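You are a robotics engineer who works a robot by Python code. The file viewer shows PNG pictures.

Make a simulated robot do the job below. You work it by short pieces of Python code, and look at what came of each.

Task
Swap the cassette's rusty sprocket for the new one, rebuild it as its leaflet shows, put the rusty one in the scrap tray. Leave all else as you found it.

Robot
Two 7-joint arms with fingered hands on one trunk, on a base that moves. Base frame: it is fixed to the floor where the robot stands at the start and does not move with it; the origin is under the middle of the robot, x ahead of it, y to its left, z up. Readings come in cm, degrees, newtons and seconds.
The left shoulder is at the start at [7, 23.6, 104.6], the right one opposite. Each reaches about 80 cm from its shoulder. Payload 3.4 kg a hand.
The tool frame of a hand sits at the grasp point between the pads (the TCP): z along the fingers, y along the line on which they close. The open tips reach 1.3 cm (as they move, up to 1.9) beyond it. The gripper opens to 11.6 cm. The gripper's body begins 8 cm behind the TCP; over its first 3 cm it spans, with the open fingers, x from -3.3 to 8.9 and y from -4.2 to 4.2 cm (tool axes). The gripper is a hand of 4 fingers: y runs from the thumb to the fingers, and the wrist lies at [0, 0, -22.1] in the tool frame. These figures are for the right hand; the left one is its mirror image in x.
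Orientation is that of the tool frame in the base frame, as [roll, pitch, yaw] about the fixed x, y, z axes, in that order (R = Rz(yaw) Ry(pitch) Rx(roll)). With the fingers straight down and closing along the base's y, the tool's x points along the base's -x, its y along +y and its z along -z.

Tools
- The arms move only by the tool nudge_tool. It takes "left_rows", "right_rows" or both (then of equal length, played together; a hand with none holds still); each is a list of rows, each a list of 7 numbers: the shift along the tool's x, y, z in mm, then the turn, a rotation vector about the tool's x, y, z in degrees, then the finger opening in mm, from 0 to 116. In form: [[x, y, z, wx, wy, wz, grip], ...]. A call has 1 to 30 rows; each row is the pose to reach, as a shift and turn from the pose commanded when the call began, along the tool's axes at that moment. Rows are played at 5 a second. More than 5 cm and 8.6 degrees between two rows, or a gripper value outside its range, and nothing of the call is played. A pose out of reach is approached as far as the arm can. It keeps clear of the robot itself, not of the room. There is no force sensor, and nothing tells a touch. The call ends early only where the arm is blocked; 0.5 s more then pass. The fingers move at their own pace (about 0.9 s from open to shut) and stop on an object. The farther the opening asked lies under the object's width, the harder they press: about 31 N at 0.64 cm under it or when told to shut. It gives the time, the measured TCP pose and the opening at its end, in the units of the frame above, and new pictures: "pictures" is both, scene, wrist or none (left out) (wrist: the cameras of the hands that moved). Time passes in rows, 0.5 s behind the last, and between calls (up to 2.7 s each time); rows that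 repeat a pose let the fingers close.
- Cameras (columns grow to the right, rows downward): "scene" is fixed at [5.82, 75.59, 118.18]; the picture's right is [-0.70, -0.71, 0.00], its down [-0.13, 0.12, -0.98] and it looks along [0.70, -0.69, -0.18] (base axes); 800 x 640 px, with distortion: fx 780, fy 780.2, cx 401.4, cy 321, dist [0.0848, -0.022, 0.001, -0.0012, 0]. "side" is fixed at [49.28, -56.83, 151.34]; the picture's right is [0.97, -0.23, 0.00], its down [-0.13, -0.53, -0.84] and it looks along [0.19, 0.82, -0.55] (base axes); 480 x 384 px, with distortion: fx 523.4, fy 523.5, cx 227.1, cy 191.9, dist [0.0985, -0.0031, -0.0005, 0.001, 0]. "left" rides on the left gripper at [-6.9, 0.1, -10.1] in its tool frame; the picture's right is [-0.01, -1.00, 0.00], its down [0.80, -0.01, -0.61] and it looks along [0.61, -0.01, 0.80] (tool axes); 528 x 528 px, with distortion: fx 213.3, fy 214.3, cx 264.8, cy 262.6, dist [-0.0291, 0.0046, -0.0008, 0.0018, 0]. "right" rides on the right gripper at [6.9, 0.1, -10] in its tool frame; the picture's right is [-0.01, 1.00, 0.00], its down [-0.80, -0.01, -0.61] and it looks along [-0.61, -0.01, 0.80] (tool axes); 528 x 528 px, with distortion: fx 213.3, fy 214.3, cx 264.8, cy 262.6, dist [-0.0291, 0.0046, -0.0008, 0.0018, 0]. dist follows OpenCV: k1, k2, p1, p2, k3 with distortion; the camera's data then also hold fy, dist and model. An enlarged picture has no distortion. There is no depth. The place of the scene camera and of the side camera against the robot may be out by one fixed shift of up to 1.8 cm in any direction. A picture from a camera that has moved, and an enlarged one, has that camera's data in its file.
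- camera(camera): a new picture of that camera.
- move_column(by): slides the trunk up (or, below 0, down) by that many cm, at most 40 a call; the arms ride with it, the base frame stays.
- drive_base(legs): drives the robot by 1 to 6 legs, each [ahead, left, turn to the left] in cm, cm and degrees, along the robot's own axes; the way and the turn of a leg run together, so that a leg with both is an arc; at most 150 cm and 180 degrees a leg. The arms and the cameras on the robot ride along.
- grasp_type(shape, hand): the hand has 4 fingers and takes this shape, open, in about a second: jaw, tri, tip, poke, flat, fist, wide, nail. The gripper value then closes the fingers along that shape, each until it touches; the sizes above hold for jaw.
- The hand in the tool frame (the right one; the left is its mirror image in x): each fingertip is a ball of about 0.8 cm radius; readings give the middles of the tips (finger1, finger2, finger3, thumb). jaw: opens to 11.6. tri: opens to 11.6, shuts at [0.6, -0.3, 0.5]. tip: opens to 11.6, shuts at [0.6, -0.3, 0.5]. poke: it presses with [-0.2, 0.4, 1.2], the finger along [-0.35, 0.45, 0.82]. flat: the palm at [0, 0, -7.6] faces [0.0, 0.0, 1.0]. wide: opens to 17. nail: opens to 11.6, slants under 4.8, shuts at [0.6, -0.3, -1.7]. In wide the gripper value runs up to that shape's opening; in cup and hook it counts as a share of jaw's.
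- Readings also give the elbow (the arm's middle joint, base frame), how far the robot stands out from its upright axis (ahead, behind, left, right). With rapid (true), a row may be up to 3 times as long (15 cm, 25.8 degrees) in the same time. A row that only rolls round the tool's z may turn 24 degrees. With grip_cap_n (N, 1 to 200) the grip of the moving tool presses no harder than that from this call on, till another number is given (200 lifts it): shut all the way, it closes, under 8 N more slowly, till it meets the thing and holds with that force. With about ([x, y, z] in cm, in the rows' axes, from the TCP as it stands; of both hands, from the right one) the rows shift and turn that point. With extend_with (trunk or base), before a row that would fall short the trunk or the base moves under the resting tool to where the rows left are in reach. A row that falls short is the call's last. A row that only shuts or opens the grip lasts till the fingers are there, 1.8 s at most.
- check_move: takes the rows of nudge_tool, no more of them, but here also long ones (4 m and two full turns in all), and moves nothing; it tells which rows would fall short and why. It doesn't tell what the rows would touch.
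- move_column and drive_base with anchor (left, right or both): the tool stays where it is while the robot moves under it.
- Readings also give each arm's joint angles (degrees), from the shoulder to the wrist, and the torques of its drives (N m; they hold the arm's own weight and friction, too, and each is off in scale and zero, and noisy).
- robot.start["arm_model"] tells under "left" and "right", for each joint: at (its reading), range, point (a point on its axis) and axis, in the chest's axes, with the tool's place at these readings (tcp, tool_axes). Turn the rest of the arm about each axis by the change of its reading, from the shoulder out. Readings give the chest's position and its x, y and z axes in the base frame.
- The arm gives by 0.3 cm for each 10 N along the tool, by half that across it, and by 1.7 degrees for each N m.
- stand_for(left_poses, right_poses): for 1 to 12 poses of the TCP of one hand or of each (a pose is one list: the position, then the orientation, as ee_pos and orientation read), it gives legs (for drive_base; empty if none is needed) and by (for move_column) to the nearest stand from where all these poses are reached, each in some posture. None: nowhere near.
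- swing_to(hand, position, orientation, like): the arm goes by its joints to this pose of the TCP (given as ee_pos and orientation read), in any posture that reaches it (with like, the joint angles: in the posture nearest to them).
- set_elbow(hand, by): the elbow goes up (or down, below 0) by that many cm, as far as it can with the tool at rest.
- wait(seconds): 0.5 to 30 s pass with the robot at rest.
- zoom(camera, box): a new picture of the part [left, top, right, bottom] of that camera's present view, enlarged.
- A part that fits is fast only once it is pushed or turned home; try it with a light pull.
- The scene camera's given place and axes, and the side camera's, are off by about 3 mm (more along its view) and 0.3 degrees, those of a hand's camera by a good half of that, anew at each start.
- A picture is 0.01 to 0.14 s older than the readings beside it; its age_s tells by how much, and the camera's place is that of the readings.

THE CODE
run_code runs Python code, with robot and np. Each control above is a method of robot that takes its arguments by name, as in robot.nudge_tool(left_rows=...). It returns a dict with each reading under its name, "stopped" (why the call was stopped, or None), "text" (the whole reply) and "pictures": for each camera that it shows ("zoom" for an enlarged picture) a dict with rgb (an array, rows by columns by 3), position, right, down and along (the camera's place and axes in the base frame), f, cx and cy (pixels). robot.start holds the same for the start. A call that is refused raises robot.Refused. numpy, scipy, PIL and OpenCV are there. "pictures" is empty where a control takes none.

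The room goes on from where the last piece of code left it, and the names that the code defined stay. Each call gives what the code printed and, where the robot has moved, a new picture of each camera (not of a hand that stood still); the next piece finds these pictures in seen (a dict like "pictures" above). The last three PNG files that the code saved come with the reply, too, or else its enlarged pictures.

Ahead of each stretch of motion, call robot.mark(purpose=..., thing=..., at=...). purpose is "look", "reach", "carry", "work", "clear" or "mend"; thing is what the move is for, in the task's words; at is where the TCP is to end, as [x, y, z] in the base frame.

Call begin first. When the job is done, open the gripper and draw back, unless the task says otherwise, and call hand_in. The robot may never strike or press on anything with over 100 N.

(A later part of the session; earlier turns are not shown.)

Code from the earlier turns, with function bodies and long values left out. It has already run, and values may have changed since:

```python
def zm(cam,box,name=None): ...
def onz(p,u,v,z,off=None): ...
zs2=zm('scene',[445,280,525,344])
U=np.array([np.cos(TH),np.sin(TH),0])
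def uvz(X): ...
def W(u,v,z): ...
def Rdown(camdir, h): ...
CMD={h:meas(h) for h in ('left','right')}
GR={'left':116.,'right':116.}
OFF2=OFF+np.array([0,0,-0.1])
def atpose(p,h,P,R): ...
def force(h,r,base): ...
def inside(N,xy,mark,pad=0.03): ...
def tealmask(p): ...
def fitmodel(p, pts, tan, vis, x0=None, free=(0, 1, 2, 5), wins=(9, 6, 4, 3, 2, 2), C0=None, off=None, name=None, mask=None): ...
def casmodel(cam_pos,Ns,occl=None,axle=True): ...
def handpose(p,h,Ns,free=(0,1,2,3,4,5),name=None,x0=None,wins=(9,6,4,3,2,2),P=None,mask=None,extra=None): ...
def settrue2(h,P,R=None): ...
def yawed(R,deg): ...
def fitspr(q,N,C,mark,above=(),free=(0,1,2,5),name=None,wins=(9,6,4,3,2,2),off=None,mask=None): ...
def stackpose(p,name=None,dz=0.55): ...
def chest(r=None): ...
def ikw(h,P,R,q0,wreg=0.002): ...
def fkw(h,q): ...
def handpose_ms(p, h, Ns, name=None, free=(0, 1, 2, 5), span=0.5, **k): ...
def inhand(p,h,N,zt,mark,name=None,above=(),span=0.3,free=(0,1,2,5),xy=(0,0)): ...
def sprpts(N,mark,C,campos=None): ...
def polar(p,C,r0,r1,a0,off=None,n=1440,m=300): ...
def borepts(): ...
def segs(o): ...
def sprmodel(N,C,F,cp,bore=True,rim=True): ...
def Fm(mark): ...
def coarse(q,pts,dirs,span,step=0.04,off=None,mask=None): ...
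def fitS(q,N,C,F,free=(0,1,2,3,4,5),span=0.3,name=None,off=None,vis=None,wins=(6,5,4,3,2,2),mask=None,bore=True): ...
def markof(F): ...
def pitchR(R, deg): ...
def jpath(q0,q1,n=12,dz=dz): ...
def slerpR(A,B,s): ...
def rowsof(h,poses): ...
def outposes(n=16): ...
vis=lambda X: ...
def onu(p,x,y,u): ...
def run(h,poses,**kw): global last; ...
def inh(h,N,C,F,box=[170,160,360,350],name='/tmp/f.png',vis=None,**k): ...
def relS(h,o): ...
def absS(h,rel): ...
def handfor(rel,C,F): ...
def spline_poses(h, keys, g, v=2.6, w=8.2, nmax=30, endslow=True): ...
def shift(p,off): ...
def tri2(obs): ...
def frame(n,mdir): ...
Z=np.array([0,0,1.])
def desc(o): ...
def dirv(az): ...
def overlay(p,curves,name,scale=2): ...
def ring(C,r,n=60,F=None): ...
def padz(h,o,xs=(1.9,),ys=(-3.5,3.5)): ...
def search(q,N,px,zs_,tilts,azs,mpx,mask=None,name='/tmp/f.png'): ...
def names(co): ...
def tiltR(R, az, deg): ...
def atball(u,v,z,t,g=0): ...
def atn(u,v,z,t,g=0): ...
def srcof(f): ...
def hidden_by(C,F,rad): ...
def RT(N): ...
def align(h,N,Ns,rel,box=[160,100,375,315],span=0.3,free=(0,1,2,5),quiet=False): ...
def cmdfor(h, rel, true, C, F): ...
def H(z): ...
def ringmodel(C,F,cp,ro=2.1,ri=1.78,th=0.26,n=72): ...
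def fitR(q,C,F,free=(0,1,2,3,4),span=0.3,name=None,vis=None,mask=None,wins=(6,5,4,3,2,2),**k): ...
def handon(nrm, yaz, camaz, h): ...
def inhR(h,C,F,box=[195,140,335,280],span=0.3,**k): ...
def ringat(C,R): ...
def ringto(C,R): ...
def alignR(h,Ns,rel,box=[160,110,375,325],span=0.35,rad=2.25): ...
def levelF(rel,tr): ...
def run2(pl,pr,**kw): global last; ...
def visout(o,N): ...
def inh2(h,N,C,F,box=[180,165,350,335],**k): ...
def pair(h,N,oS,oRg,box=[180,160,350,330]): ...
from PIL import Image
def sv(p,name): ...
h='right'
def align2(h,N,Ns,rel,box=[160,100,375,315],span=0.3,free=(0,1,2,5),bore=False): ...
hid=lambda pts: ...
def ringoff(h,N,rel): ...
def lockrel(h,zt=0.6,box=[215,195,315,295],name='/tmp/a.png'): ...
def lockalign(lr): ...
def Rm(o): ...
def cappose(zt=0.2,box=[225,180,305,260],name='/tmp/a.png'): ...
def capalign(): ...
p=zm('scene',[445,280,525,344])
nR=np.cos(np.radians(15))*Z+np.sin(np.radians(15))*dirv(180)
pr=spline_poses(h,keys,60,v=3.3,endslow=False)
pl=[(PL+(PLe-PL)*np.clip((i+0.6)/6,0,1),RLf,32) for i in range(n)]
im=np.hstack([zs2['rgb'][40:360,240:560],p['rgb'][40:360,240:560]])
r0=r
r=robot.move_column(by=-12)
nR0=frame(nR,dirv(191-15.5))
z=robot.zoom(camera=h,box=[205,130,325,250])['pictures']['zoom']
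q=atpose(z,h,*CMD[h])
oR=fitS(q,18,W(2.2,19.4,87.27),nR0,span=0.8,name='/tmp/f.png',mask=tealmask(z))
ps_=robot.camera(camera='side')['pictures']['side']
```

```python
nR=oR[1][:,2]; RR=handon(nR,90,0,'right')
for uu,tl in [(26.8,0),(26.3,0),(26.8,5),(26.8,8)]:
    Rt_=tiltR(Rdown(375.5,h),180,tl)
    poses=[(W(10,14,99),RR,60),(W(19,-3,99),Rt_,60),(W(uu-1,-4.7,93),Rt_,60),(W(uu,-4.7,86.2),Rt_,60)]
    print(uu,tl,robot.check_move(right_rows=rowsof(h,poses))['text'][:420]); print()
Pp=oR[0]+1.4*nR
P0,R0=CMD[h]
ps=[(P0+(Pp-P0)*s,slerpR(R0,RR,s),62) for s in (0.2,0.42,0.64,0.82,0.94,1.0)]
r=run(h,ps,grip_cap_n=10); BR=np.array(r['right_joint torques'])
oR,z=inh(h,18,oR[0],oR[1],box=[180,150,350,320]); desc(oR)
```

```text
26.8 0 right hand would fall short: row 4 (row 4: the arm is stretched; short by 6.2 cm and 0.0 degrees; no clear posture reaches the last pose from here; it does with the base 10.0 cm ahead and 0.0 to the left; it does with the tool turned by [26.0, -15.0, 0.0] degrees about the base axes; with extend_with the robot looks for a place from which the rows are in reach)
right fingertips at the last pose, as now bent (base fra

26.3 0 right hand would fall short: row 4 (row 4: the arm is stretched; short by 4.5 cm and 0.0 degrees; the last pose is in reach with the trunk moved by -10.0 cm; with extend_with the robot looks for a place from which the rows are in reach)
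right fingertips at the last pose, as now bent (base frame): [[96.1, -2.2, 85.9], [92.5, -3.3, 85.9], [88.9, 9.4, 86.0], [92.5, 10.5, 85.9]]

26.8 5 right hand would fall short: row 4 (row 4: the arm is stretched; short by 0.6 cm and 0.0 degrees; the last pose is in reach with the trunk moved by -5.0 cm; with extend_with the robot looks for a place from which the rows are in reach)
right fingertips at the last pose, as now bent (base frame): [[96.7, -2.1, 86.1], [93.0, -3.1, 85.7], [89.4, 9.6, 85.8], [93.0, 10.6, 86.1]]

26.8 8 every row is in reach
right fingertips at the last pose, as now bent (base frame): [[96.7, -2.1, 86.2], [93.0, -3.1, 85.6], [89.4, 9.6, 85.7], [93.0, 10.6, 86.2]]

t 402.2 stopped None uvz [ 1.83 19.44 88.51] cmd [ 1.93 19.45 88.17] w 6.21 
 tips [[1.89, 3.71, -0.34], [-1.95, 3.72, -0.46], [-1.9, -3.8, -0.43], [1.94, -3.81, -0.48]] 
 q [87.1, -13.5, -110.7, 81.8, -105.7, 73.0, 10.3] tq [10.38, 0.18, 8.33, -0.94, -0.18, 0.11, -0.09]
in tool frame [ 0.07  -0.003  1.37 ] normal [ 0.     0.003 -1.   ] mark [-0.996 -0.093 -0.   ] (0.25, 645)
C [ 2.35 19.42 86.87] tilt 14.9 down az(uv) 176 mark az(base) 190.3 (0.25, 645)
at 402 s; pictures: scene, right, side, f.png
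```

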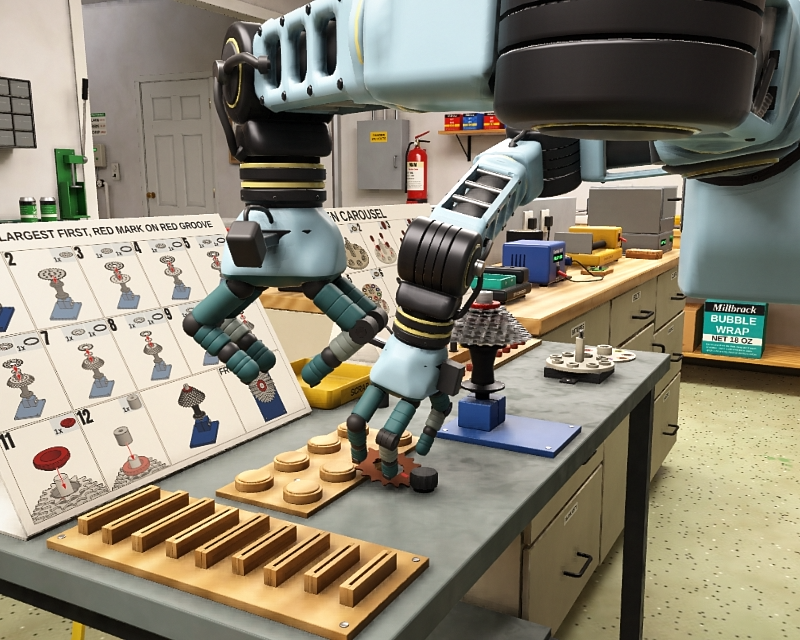

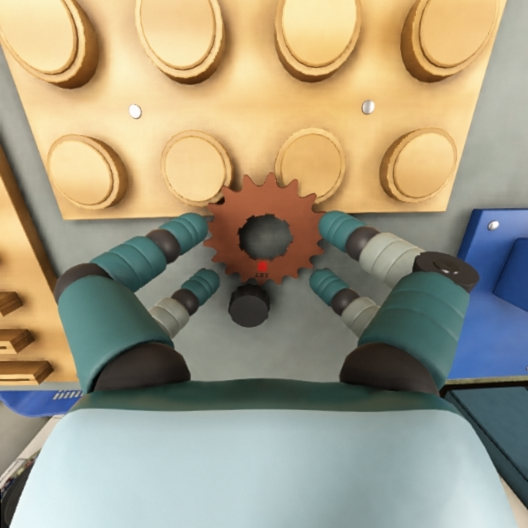

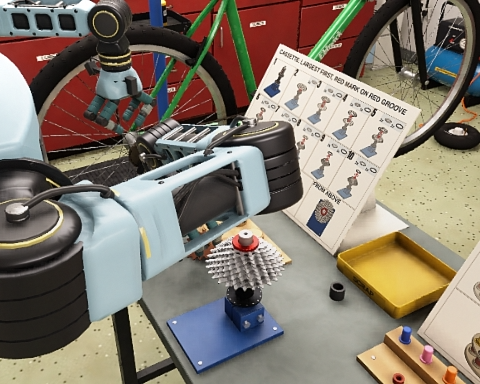

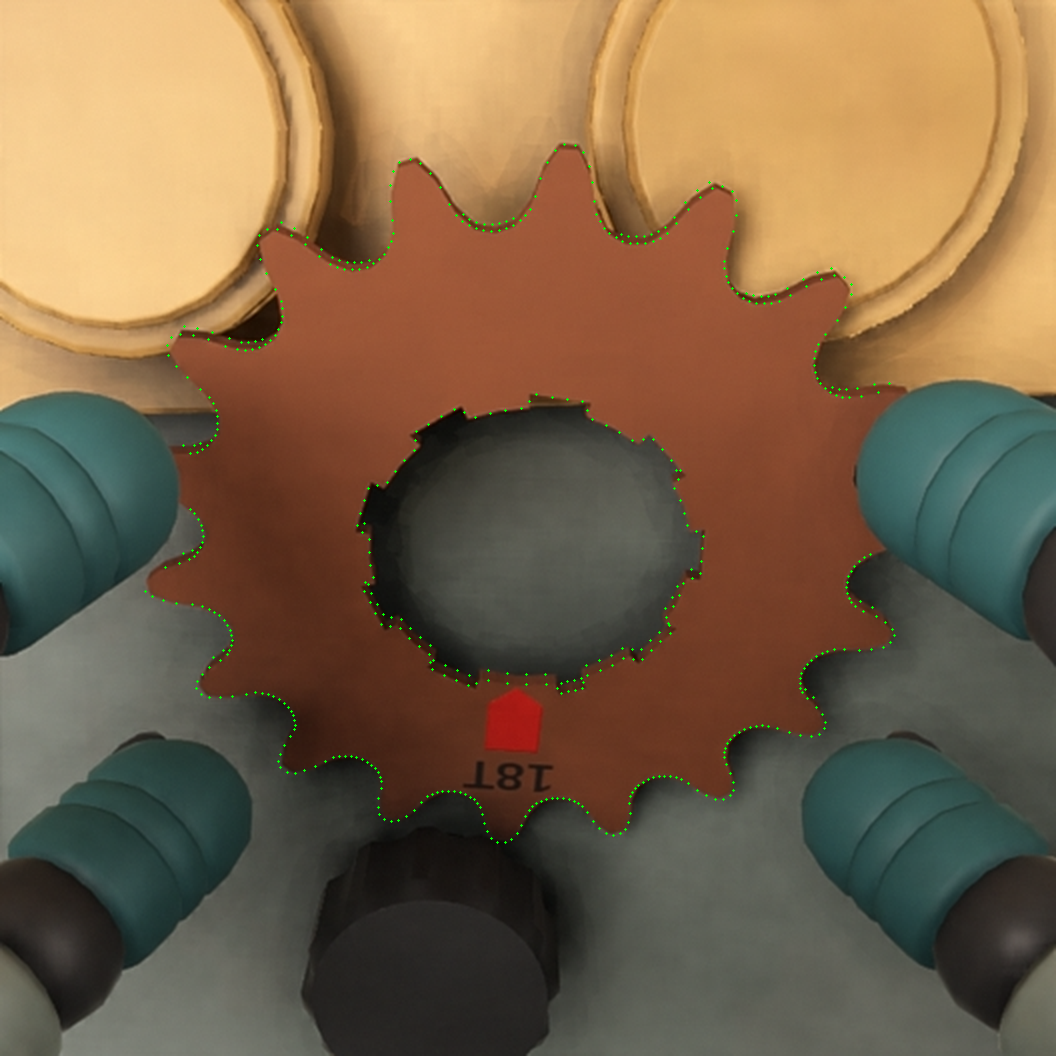

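```python
nR=oR[1][:,2]
P=oR[0]+0.17*nR
r=run(h,[(P+0.5*nR,RR,62),(P,RR,62)],grip_cap_n=10); print(force(h,r,BR))
oR,z=inh(h,18,oR[0],oR[1],box=[175,160,355,340]); desc(oR); rel=relS(h,oR)
if np.abs(rel[0][:2]).max()<0.13 and abs(rel[0][2]-0.17)<0.15:
    P=P-(rel[0][2]+0.26)*nR
    r=run(h,[(P,RR,0)],grip_cap_n=10); print(force(h,r,BR))
    oR,z=inh(h,18,oR[0],oR[1],box=[175,160,355,340]); desc(oR); rel=relS(h,oR)
```

```text
t 403.1 stopped None uvz [ 2.1  19.47 87.43] cmd [ 2.3  19.43 87.03] w 6.21 
 tips [[1.88, 3.91, -0.53], [-1.92, 3.9, -0.42], [-1.86, -3.84, -0.4], [1.87, -3.83, -0.39]] 
 q [85.8, -14.0, -111.7, 79.9, -106.3, 71.8, 9.6] tq [9.94, -0.56, 7.56, -1.86, -0.22, 0.11, -0.13]
[ 0.57  0.75 -2.29 -0.09 -0.04  0.01]
in tool frame [0.006 0.072 0.235] normal [-0.     0.001 -1.   ] mark [-0.996 -0.091  0.   ] (0.25, 667)
C [ 2.37 19.35 86.81] tilt 15.0 down az(uv) 176 mark az(base) 190.4 (0.25, 667)
t 403.8 stopped None uvz [ 2.22 19.48 87.16] cmd [ 2.43 19.42 86.55] w 5.56 
 tips [[1.82, 3.5, -0.79], [-1.91, 3.54, -0.78], [-1.91, -3.48, -0.98], [1.94, -3.49, -0.89]] 
 q [85.3, -14.2, -112.1, 79.3, -106.5, 71.5, 9.5] tq [9.53, 0.36, 7.03, -1.71, 0.06, 0.1, -0.07]
[ 0.67  0.13 -3.99 -0.05  0.08 -0.05]
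in tool frame [ 0.018  0.007 -0.146] normal [ 0.001  0.004 -1.   ] mark [-0.996 -0.092 -0.002] (0.24, 600)
C [ 2.41 19.41 86.7 ] tilt 14.8 down az(uv) 176 mark az(base) 190.4 (0.24, 600)
at 404 s; pictures: scene, right, side, f.png
```

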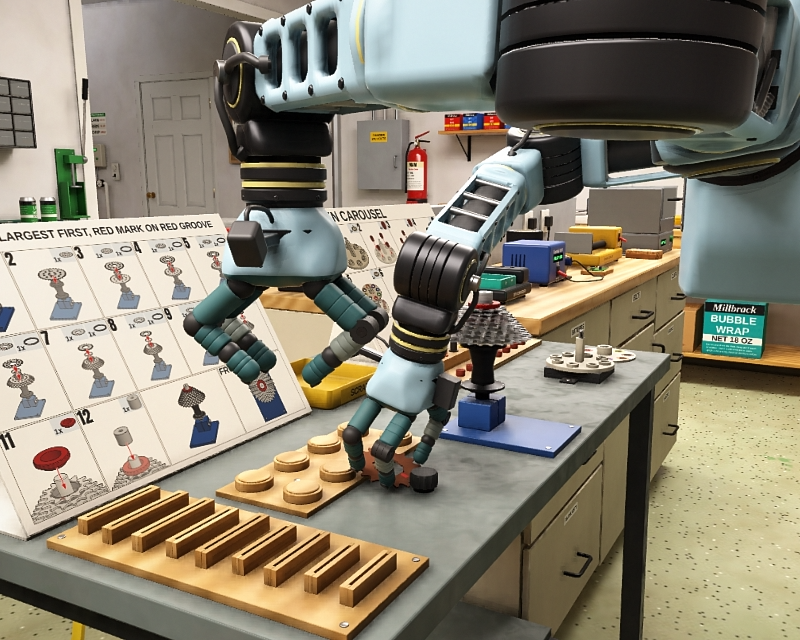

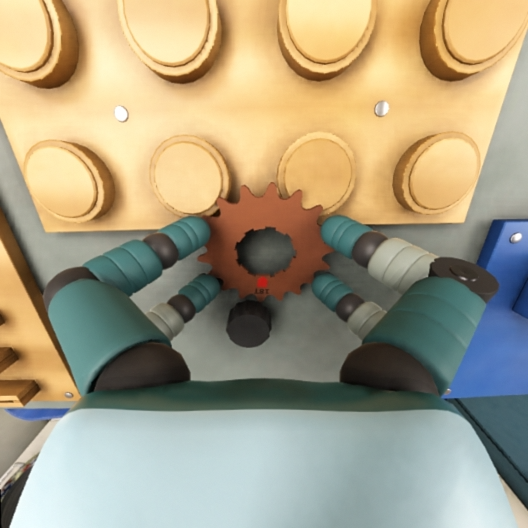

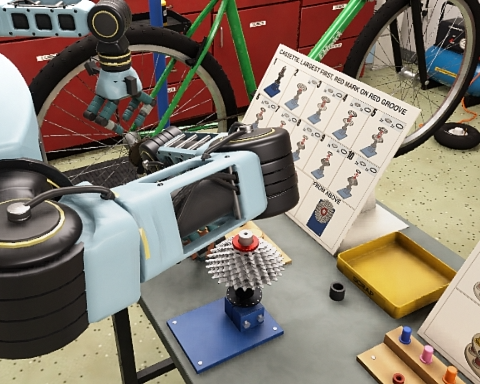

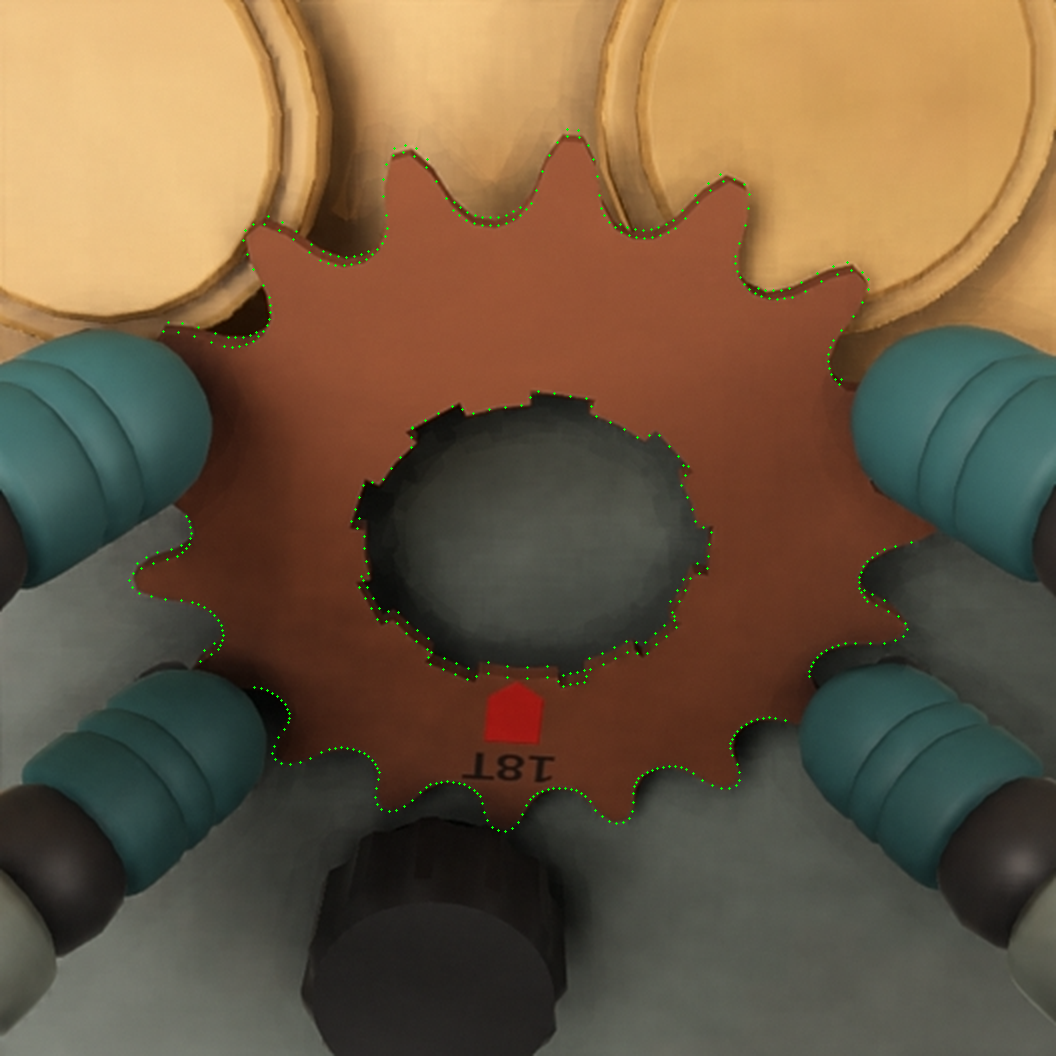

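```python
robot.mark(purpose='carry',thing='rusty sprocket to the scrap tray',at=list(W(26.8,-4.7,86.6)))
r=run(h,[(P+0.5*Z+0.1*U,RR,0),(P+1.2*Z+0.35*U,RR,0)],grip_cap_n=10)
oR,z=inh(h,18,*absS(h,rel),box=[175,160,355,340]); rel=relS(h,oR)
RT8=tiltR(Rdown(375.5,h),180,8)
keys=[(W(5.5,17.5,91.5),RR),(W(14,10,92.5),slerpR(RR,RT8,0.3)),(W(20.5,0.5,92.5),slerpR(RR,RT8,0.6)),(W(25.0,-4.0,91.6),slerpR(RR,RT8,0.9)),(W(26.7,-4.7,88.3),RT8)]
ps=spline_poses(h,keys,0,v=2.8); print(np.round([uvz(p[0]) for p in ps],2))
print(robot.check_move(right_rows=rowsof(h,ps))['text'][:400])
```

```text
t 404.7 stopped None uvz [ 2.71 19.38 88.17] cmd [ 2.78 19.42 87.75] w 5.65 
 tips [[1.82, 3.5, -0.79], [-1.91, 3.54, -0.78], [-1.94, -3.55, -0.84], [1.94, -3.49, -0.89]] 
 q [86.4, -13.8, -111.1, 79.6, -105.7, 72.2, 8.6] tq [10.54, -0.72, 8.4, -1.21, -0.15, 0.24, -0.08]
in tool frame [ 0.022 -0.062 -0.093] normal [ 0.001  0.001 -1.   ] mark [-0.996 -0.092 -0.001] (0.25, 585)
[[ 4.16 18.46 89.98]
 [ 5.88 17.23 91.79]
 [ 7.97 15.63 92.68]
 [10.12 13.87 92.89]
 [12.17 11.98 92.74]
 [14.06  9.93 92.49]
 [15.72  7.7  92.32]
 [17.22  5.34 92.27]
 [18.72  2.98 92.33]
 [20.33  0.71 92.48]
 [22.14 -1.41 92.62]
 [24.12 -3.32 92.25]
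 [25.65 -4.37 90.69]
 [26.32 -4.61 89.25]
 [26.7  -4.7  88.3 ]]
every row is in reach
right fingertips at the last pose, as now bent (base frame): [[95.6, 0.8, 89.6], [91.9, -0.2, 89.0], [90.0, 6.5, 89.1], [93.6, 7.5, 89.7]]
at 405 s; pictures: scene, right, side, f.png
```

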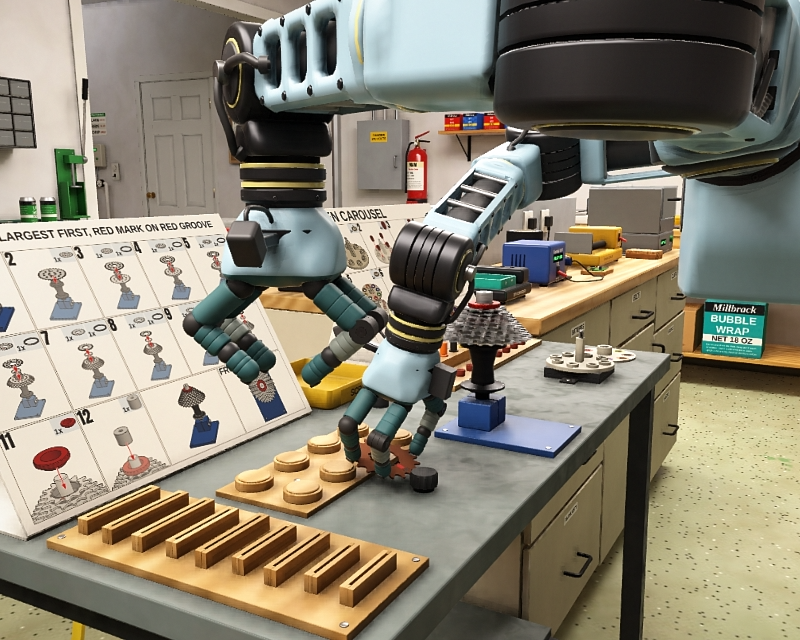

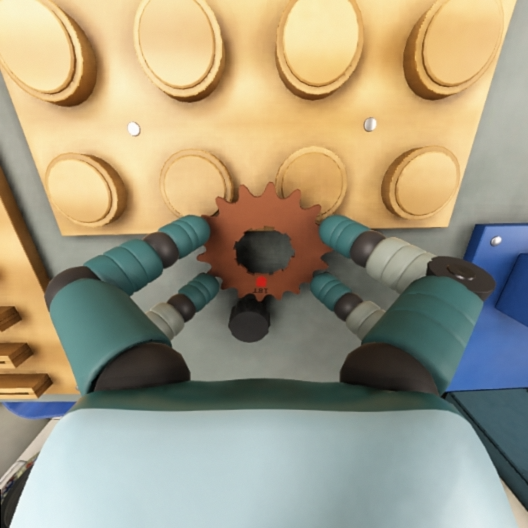

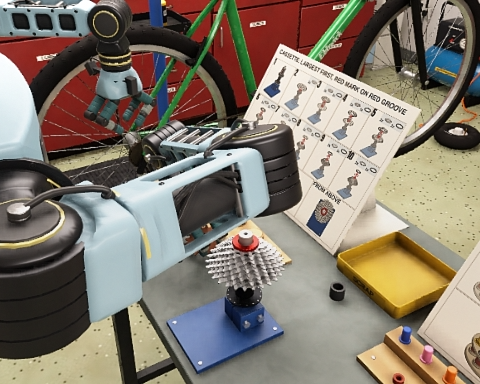

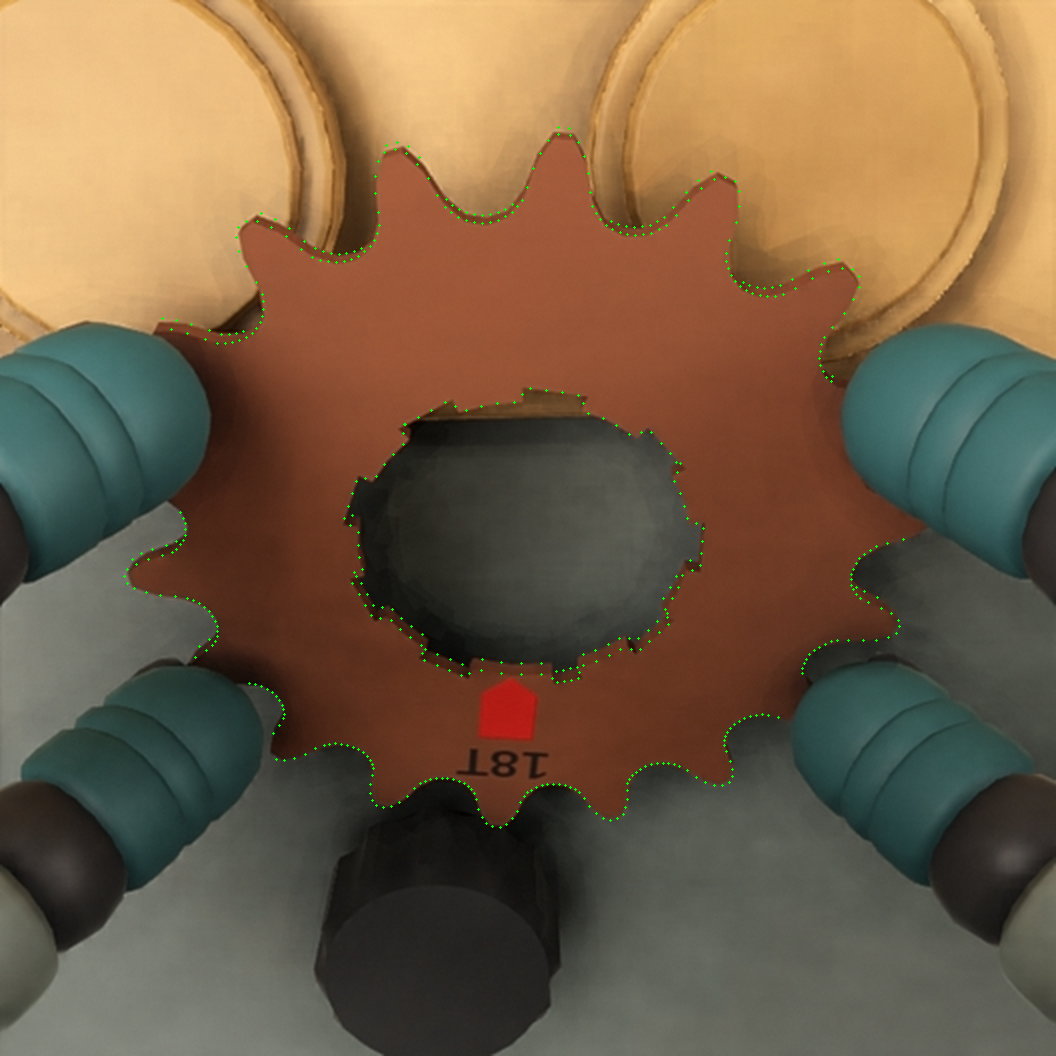

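```python
keys=[(W(5.5,17.5,91.3),RR),(W(14,10,92.2),slerpR(RR,RT8,0.3)),(W(20.5,0.5,92.2),slerpR(RR,RT8,0.6)),(W(25.0,-3.9,91.6),slerpR(RR,RT8,0.9)),(W(26.8,-4.7,89.8),RT8)]
ps=spline_poses(h,keys,0,v=2.9)
r=run(h,ps); BT=np.array(r['right_joint torques'])
oR,z=inh(h,18,*absS(h,rel),box=[175,160,355,340]); rel=relS(h,oR)
zs_=zm('side',[320,200,470,320],'/tmp/a.png')
```

```text
t 408.2 stopped None uvz [27.14 -4.66 89.96] cmd [26.8 -4.7 89.8] w 5.65 
 tips [[1.82, 3.5, -0.79], [-1.91, 3.54, -0.78], [-1.94, -3.55, -0.84], [1.94, -3.49, -0.89]] 
 q [82.9, 5.9, -102.2, 37.9, -88.3, 69.7, -57.4] tq [14.47, -0.61, 5.54, -2.36, -0.01, -0.14, -0.19]
in tool frame [ 0.036 -0.072 -0.078] normal [-0.003  0.003 -1.   ] mark [-0.996 -0.087  0.002] (0.26, 588)
at 408 s; pictures: scene, right, side, f.png, a.png
```

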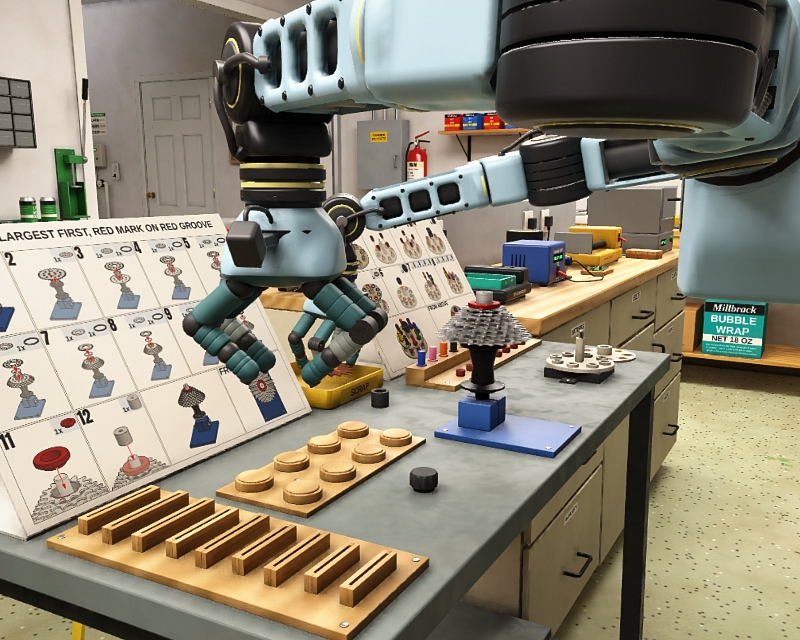

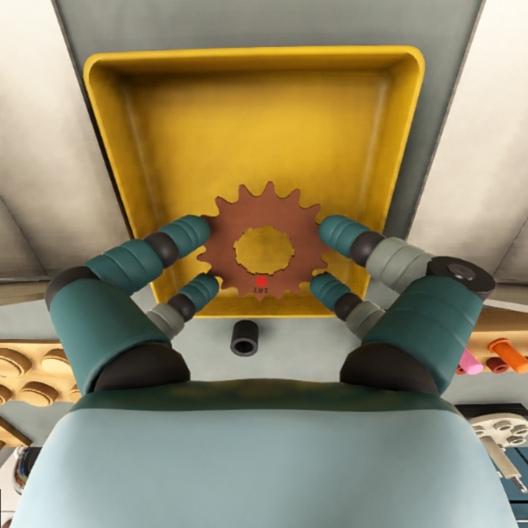

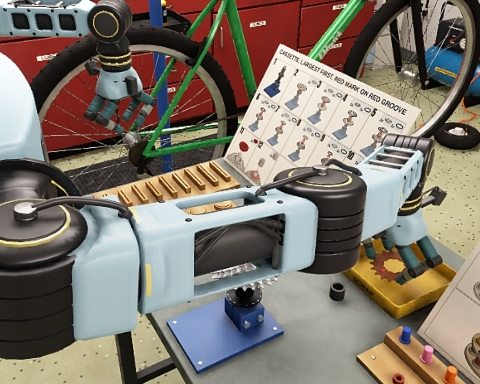

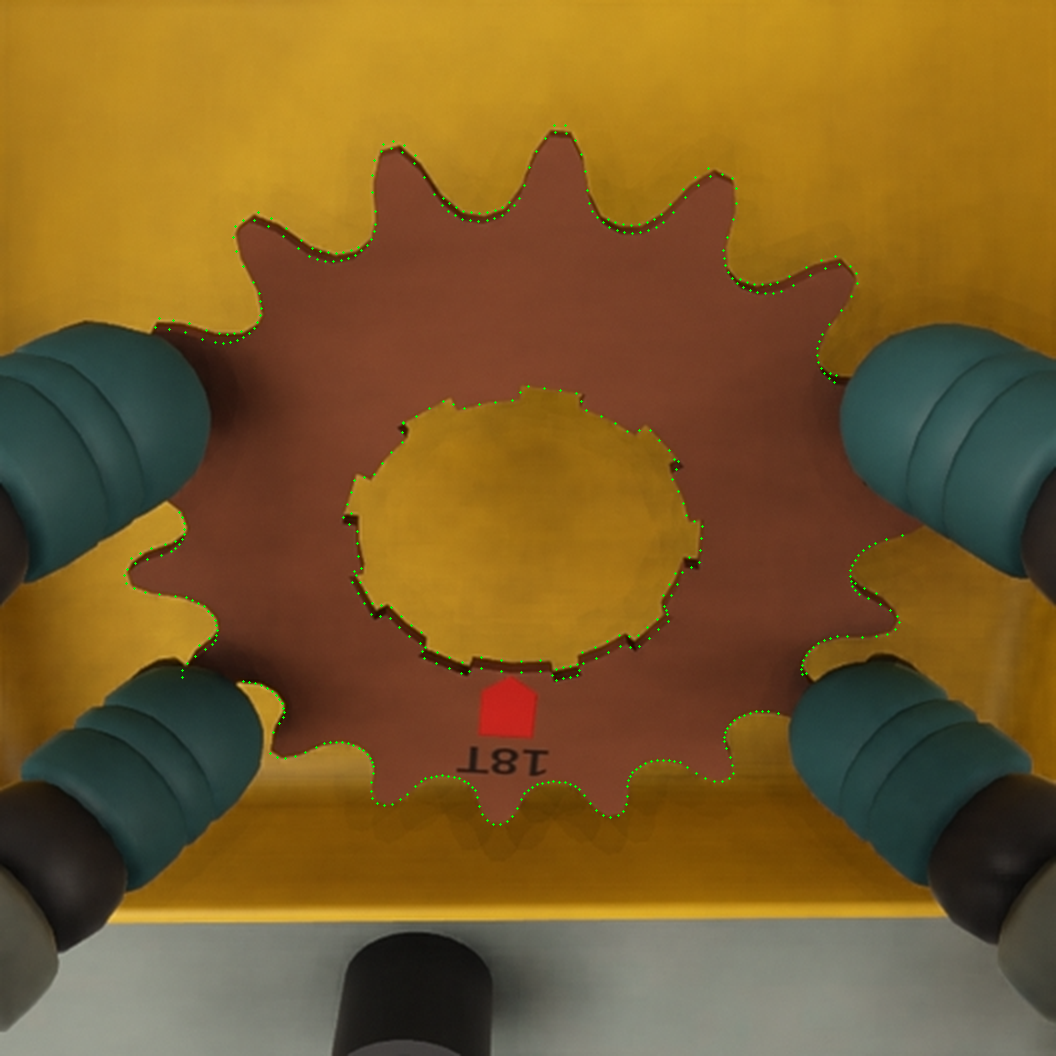

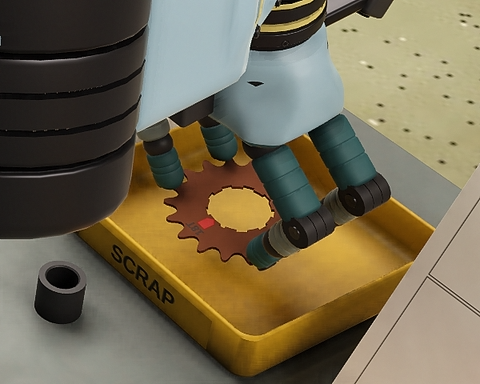

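```python
q=atpose(z,h,*CMD[h])
print('rim',np.round(uvz(np.array(onz(q,528,905,88.8))),2),'floor edge',np.round(uvz(np.array(onz(q,700,772,86.3))),2))
RT7=tiltR(Rdown(375.5,h),180,7)
P=W(26.9,-4.65,86.85)
ps=[(P+[0,0,1.7],RT8,0),(P+[0,0,0.8],RT7,0),(P+[0,0,0.3],RT7,0),(P,RT7,0)]
ck=robot.check_move(right_rows=rowsof(h,ps))['text']; print(ck[:200])
if not ck.startswith('every'):
    ps=[(p_[0]-0.1*U,RT8,0) for p_ in ps]
r=run(h,ps); print(force(h,r,BT))
oR,z=inh(h,18,*absS(h,rel),box=[175,160,355,340]); rel=relS(h,oR)
zs_=zm('side',[345,220,455,308],'/tmp/a.png')
```

```text
rim [ -8.36 -17.26  88.8 ] floor edge [ -1.15 -24.73  86.3 ]
every row is in reach
right fingertips at the last pose, as now bent (base frame): [[95.8, 0.9, 88.1], [92.1, -0.1, 87.6], [90.2, 6.6, 87.7], [93.8, 7.7, 88.2]]
t 410.4 stopped None uvz [27.07 -4.66 87.12] cmd [26.9  -4.65 86.85] w 5.65 
 tips [[1.82, 3.5, -0.79], [-1.91, 3.54, -0.78], [-1.94, -3.55, -0.84], [1.94, -3.49, -0.89]] 
 q [79.1, 1.3, -101.9, 28.8, -87.9, 68.1, -61.8] tq [15.11, -0.2, 5.34, -1.96, 0.15, 0.07, -0.09]
[-1.23 -0.57  1.68  0.04  0.01 -0.1 ]
in tool frame [ 0.038 -0.074 -0.078] normal [-0.006  0.001 -1.   ] mark [-0.996 -0.086  0.006] (0.26, 590)
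at 410 s; pictures: scene, right, side, f.png, a.png
```

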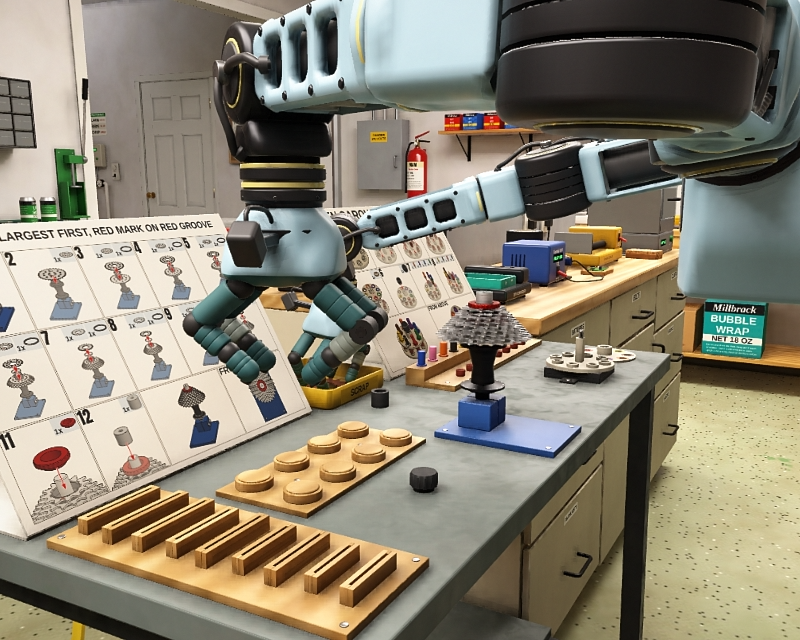

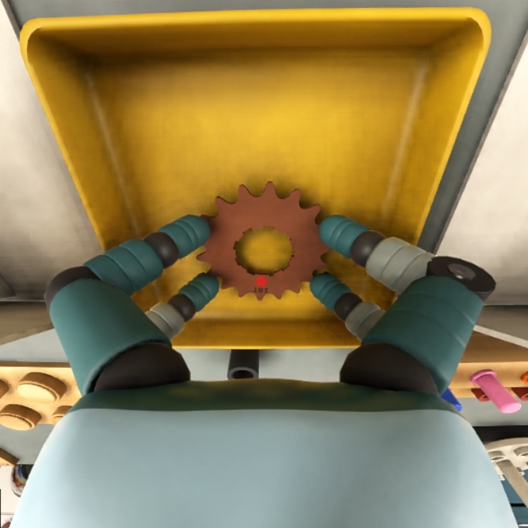

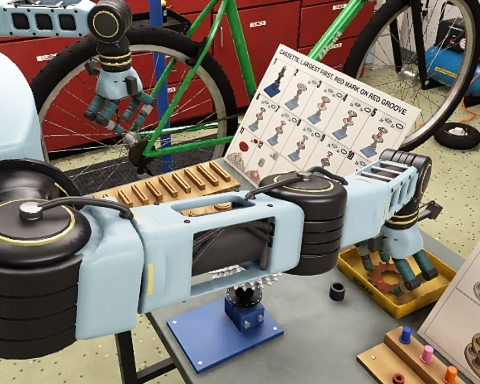

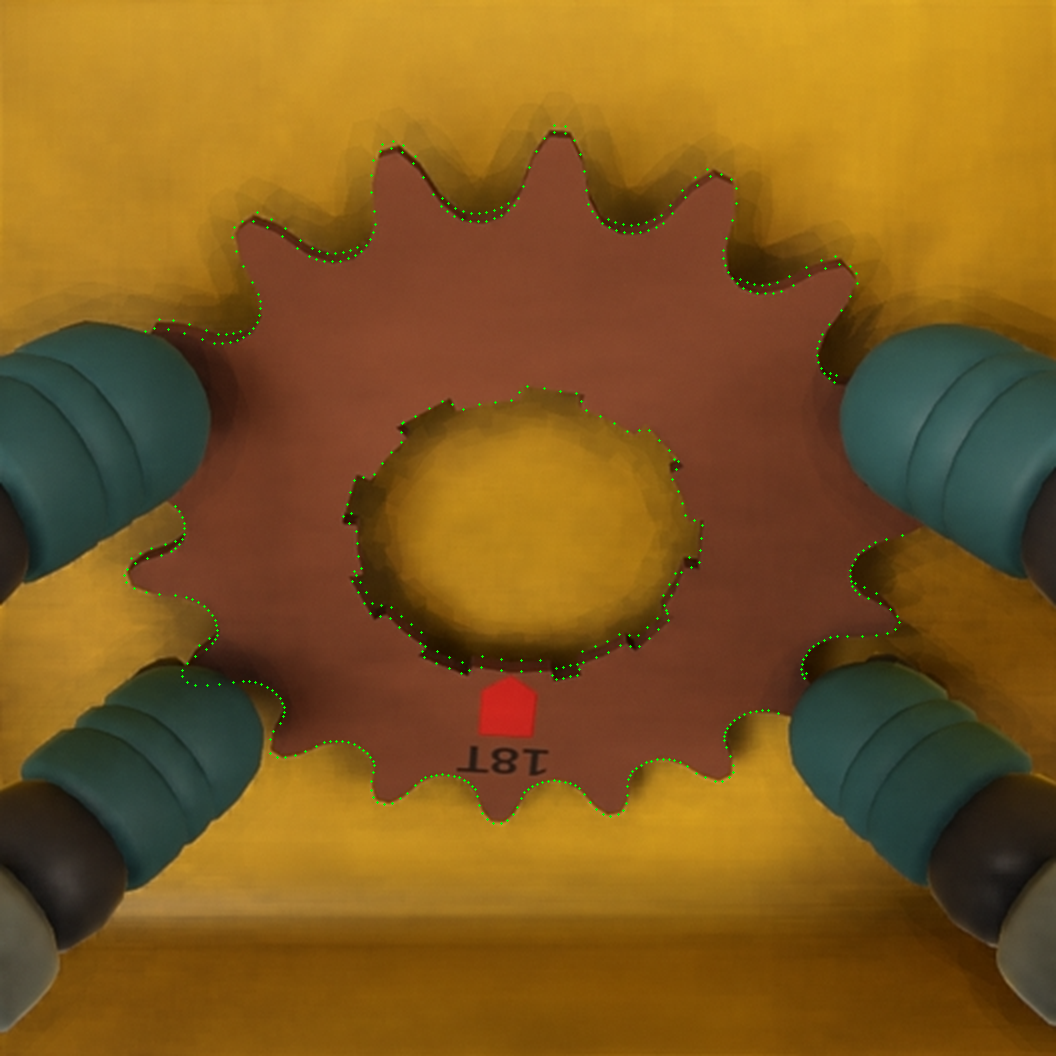

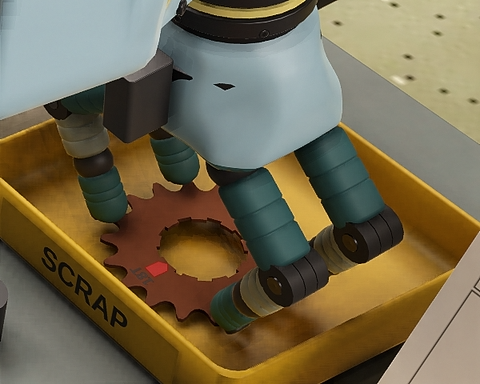

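```python
P,R_=CMD[h]
r=run(h,[(P-[0,0,0.25],R_,0),(P-[0,0,0.25],R_,0),(P-[0,0,0.05],R_,64),(P-[0,0,0.0],R_,64),(P+[0,0,0.8],R_,64)])
zs_=zm('side',[345,220,455,308],'/tmp/a.png')
z=robot.zoom(camera=h,box=[165,140,365,340])['pictures']['zoom']; sv(z,'/tmp/b.png')
```

```text
t 411.9 stopped None uvz [27.   -4.46 87.89] cmd [26.9  -4.65 87.65] w 6.38 
 tips [[1.9, 3.98, -0.28], [-1.93, 3.97, -0.36], [-1.96, -4.01, -0.21], [1.85, -4.02, -0.34]] 
 q [80.2, 2.7, -101.9, 31.6, -88.0, 68.7, -60.3] tq [15.13, -0.27, 5.83, -1.98, 0.13, 0.03, -0.13]
at 412 s; pictures: scene, right, side, a.png, b.png
```

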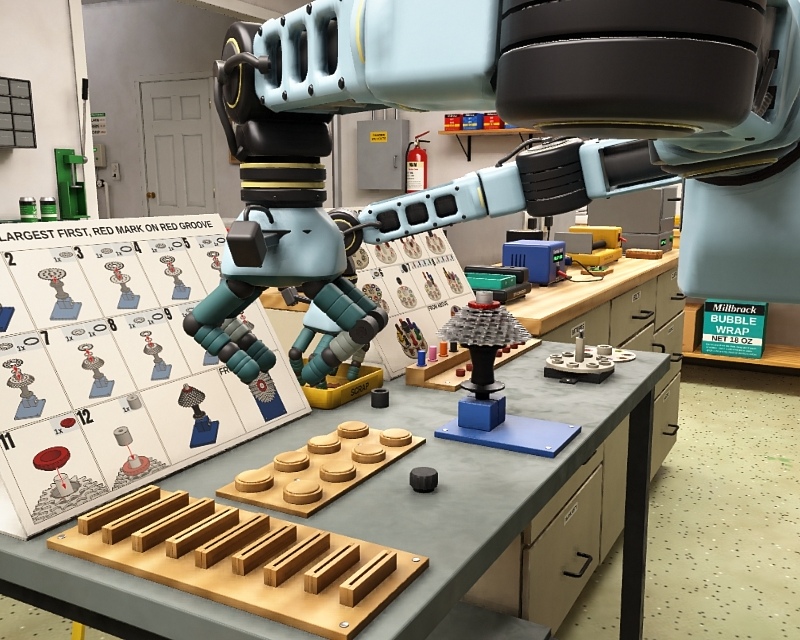

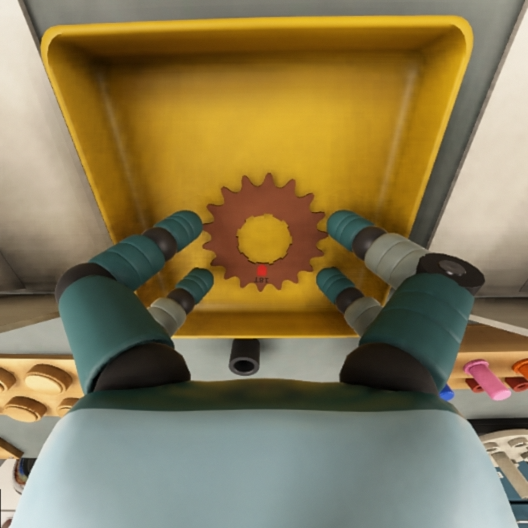

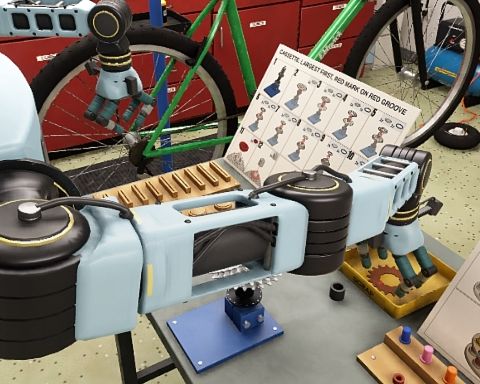

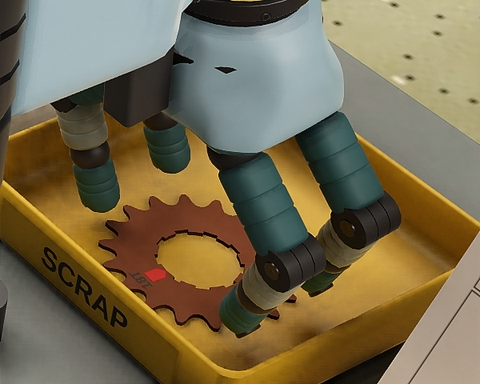

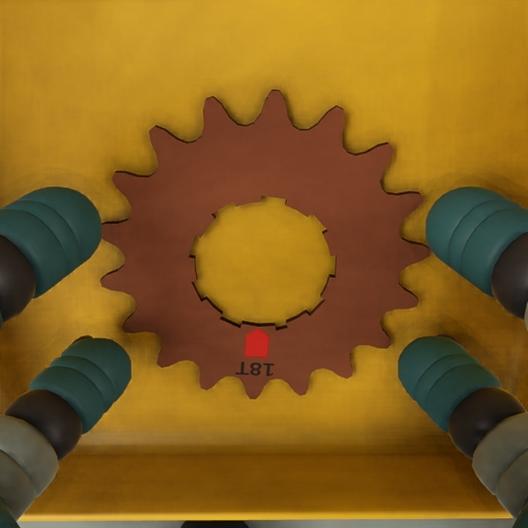

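```python
robot.mark(purpose='clear',thing='scrap tray and cassette',at=list(W(2,-20,107)))
R_=CMD[h][1]
keys=[(W(26,-4.7,92),R_),(W(20,-6.5,99.5),R_),(W(11.5,-13,105),R_),(W(2,-20,107),R_)]
pr=spline_poses(h,keys,100,v=3.6); pr=[(P,R,64 if i<4 else 100) for i,(P,R,g) in enumerate(pr)]
PL,RLf=CMD['left']; PLe=W(-6,45,108); n=len(pr)
pl=[(PL+(PLe-PL)*np.clip((i+0.6)/6,0,1),RLf,100) for i in range(n)]
ck=robot.check_move(left_rows=rowsof('left',pl),right_rows=rowsof('right',pr))['text']; print(ck[:200])
if ck.startswith('every'):
    r=run2(pl,pr)
    p=zm('scene',[425,280,545,376],'/tmp/a.png')
    zs_=zm('side',[150,190,470,380],'/tmp/b.png')
    p2=zm('scene',[445,280,525,344])
    sv(np.hstack([zs2['rgb'],p2['rgb']]),'/tmp/c.png')
```

```text
every row is in reach
left fingertips at the last pose, as now bent (base frame): [[44.7, 42.7, 109.7], [46.9, 39.6, 109.8], [50.8, 42.4, 109.7], [48.6, 45.5, 109.8]]
right fingertips at the last pose
left t 415.7 None [ -6.2   44.78 107.86] cmd [ -6.  45. 108.] [[-1.86, 5.86, 0.37], [1.94, 5.78, 0.46], [1.84, -5.74, 0.37], [-1.93, -5.82, 0.5]] [84.9, 104.2, -70.4, 131.3, 100.6, -100.4, -131.4]
right t 415.7 None [  2.36 -20.13 107.28] cmd [  2. -20. 107.] [[1.96, 5.81, 0.46], [-1.89, 5.78, 0.49], [-1.91, -5.86, 0.46], [1.83, -5.79, 0.51]] [108.4, 73.9, -96.9, 128.9, -84.8, 90.8, -35.7]
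at 416 s; pictures: scene, right, left, side, a.png, b.png, c.png
```

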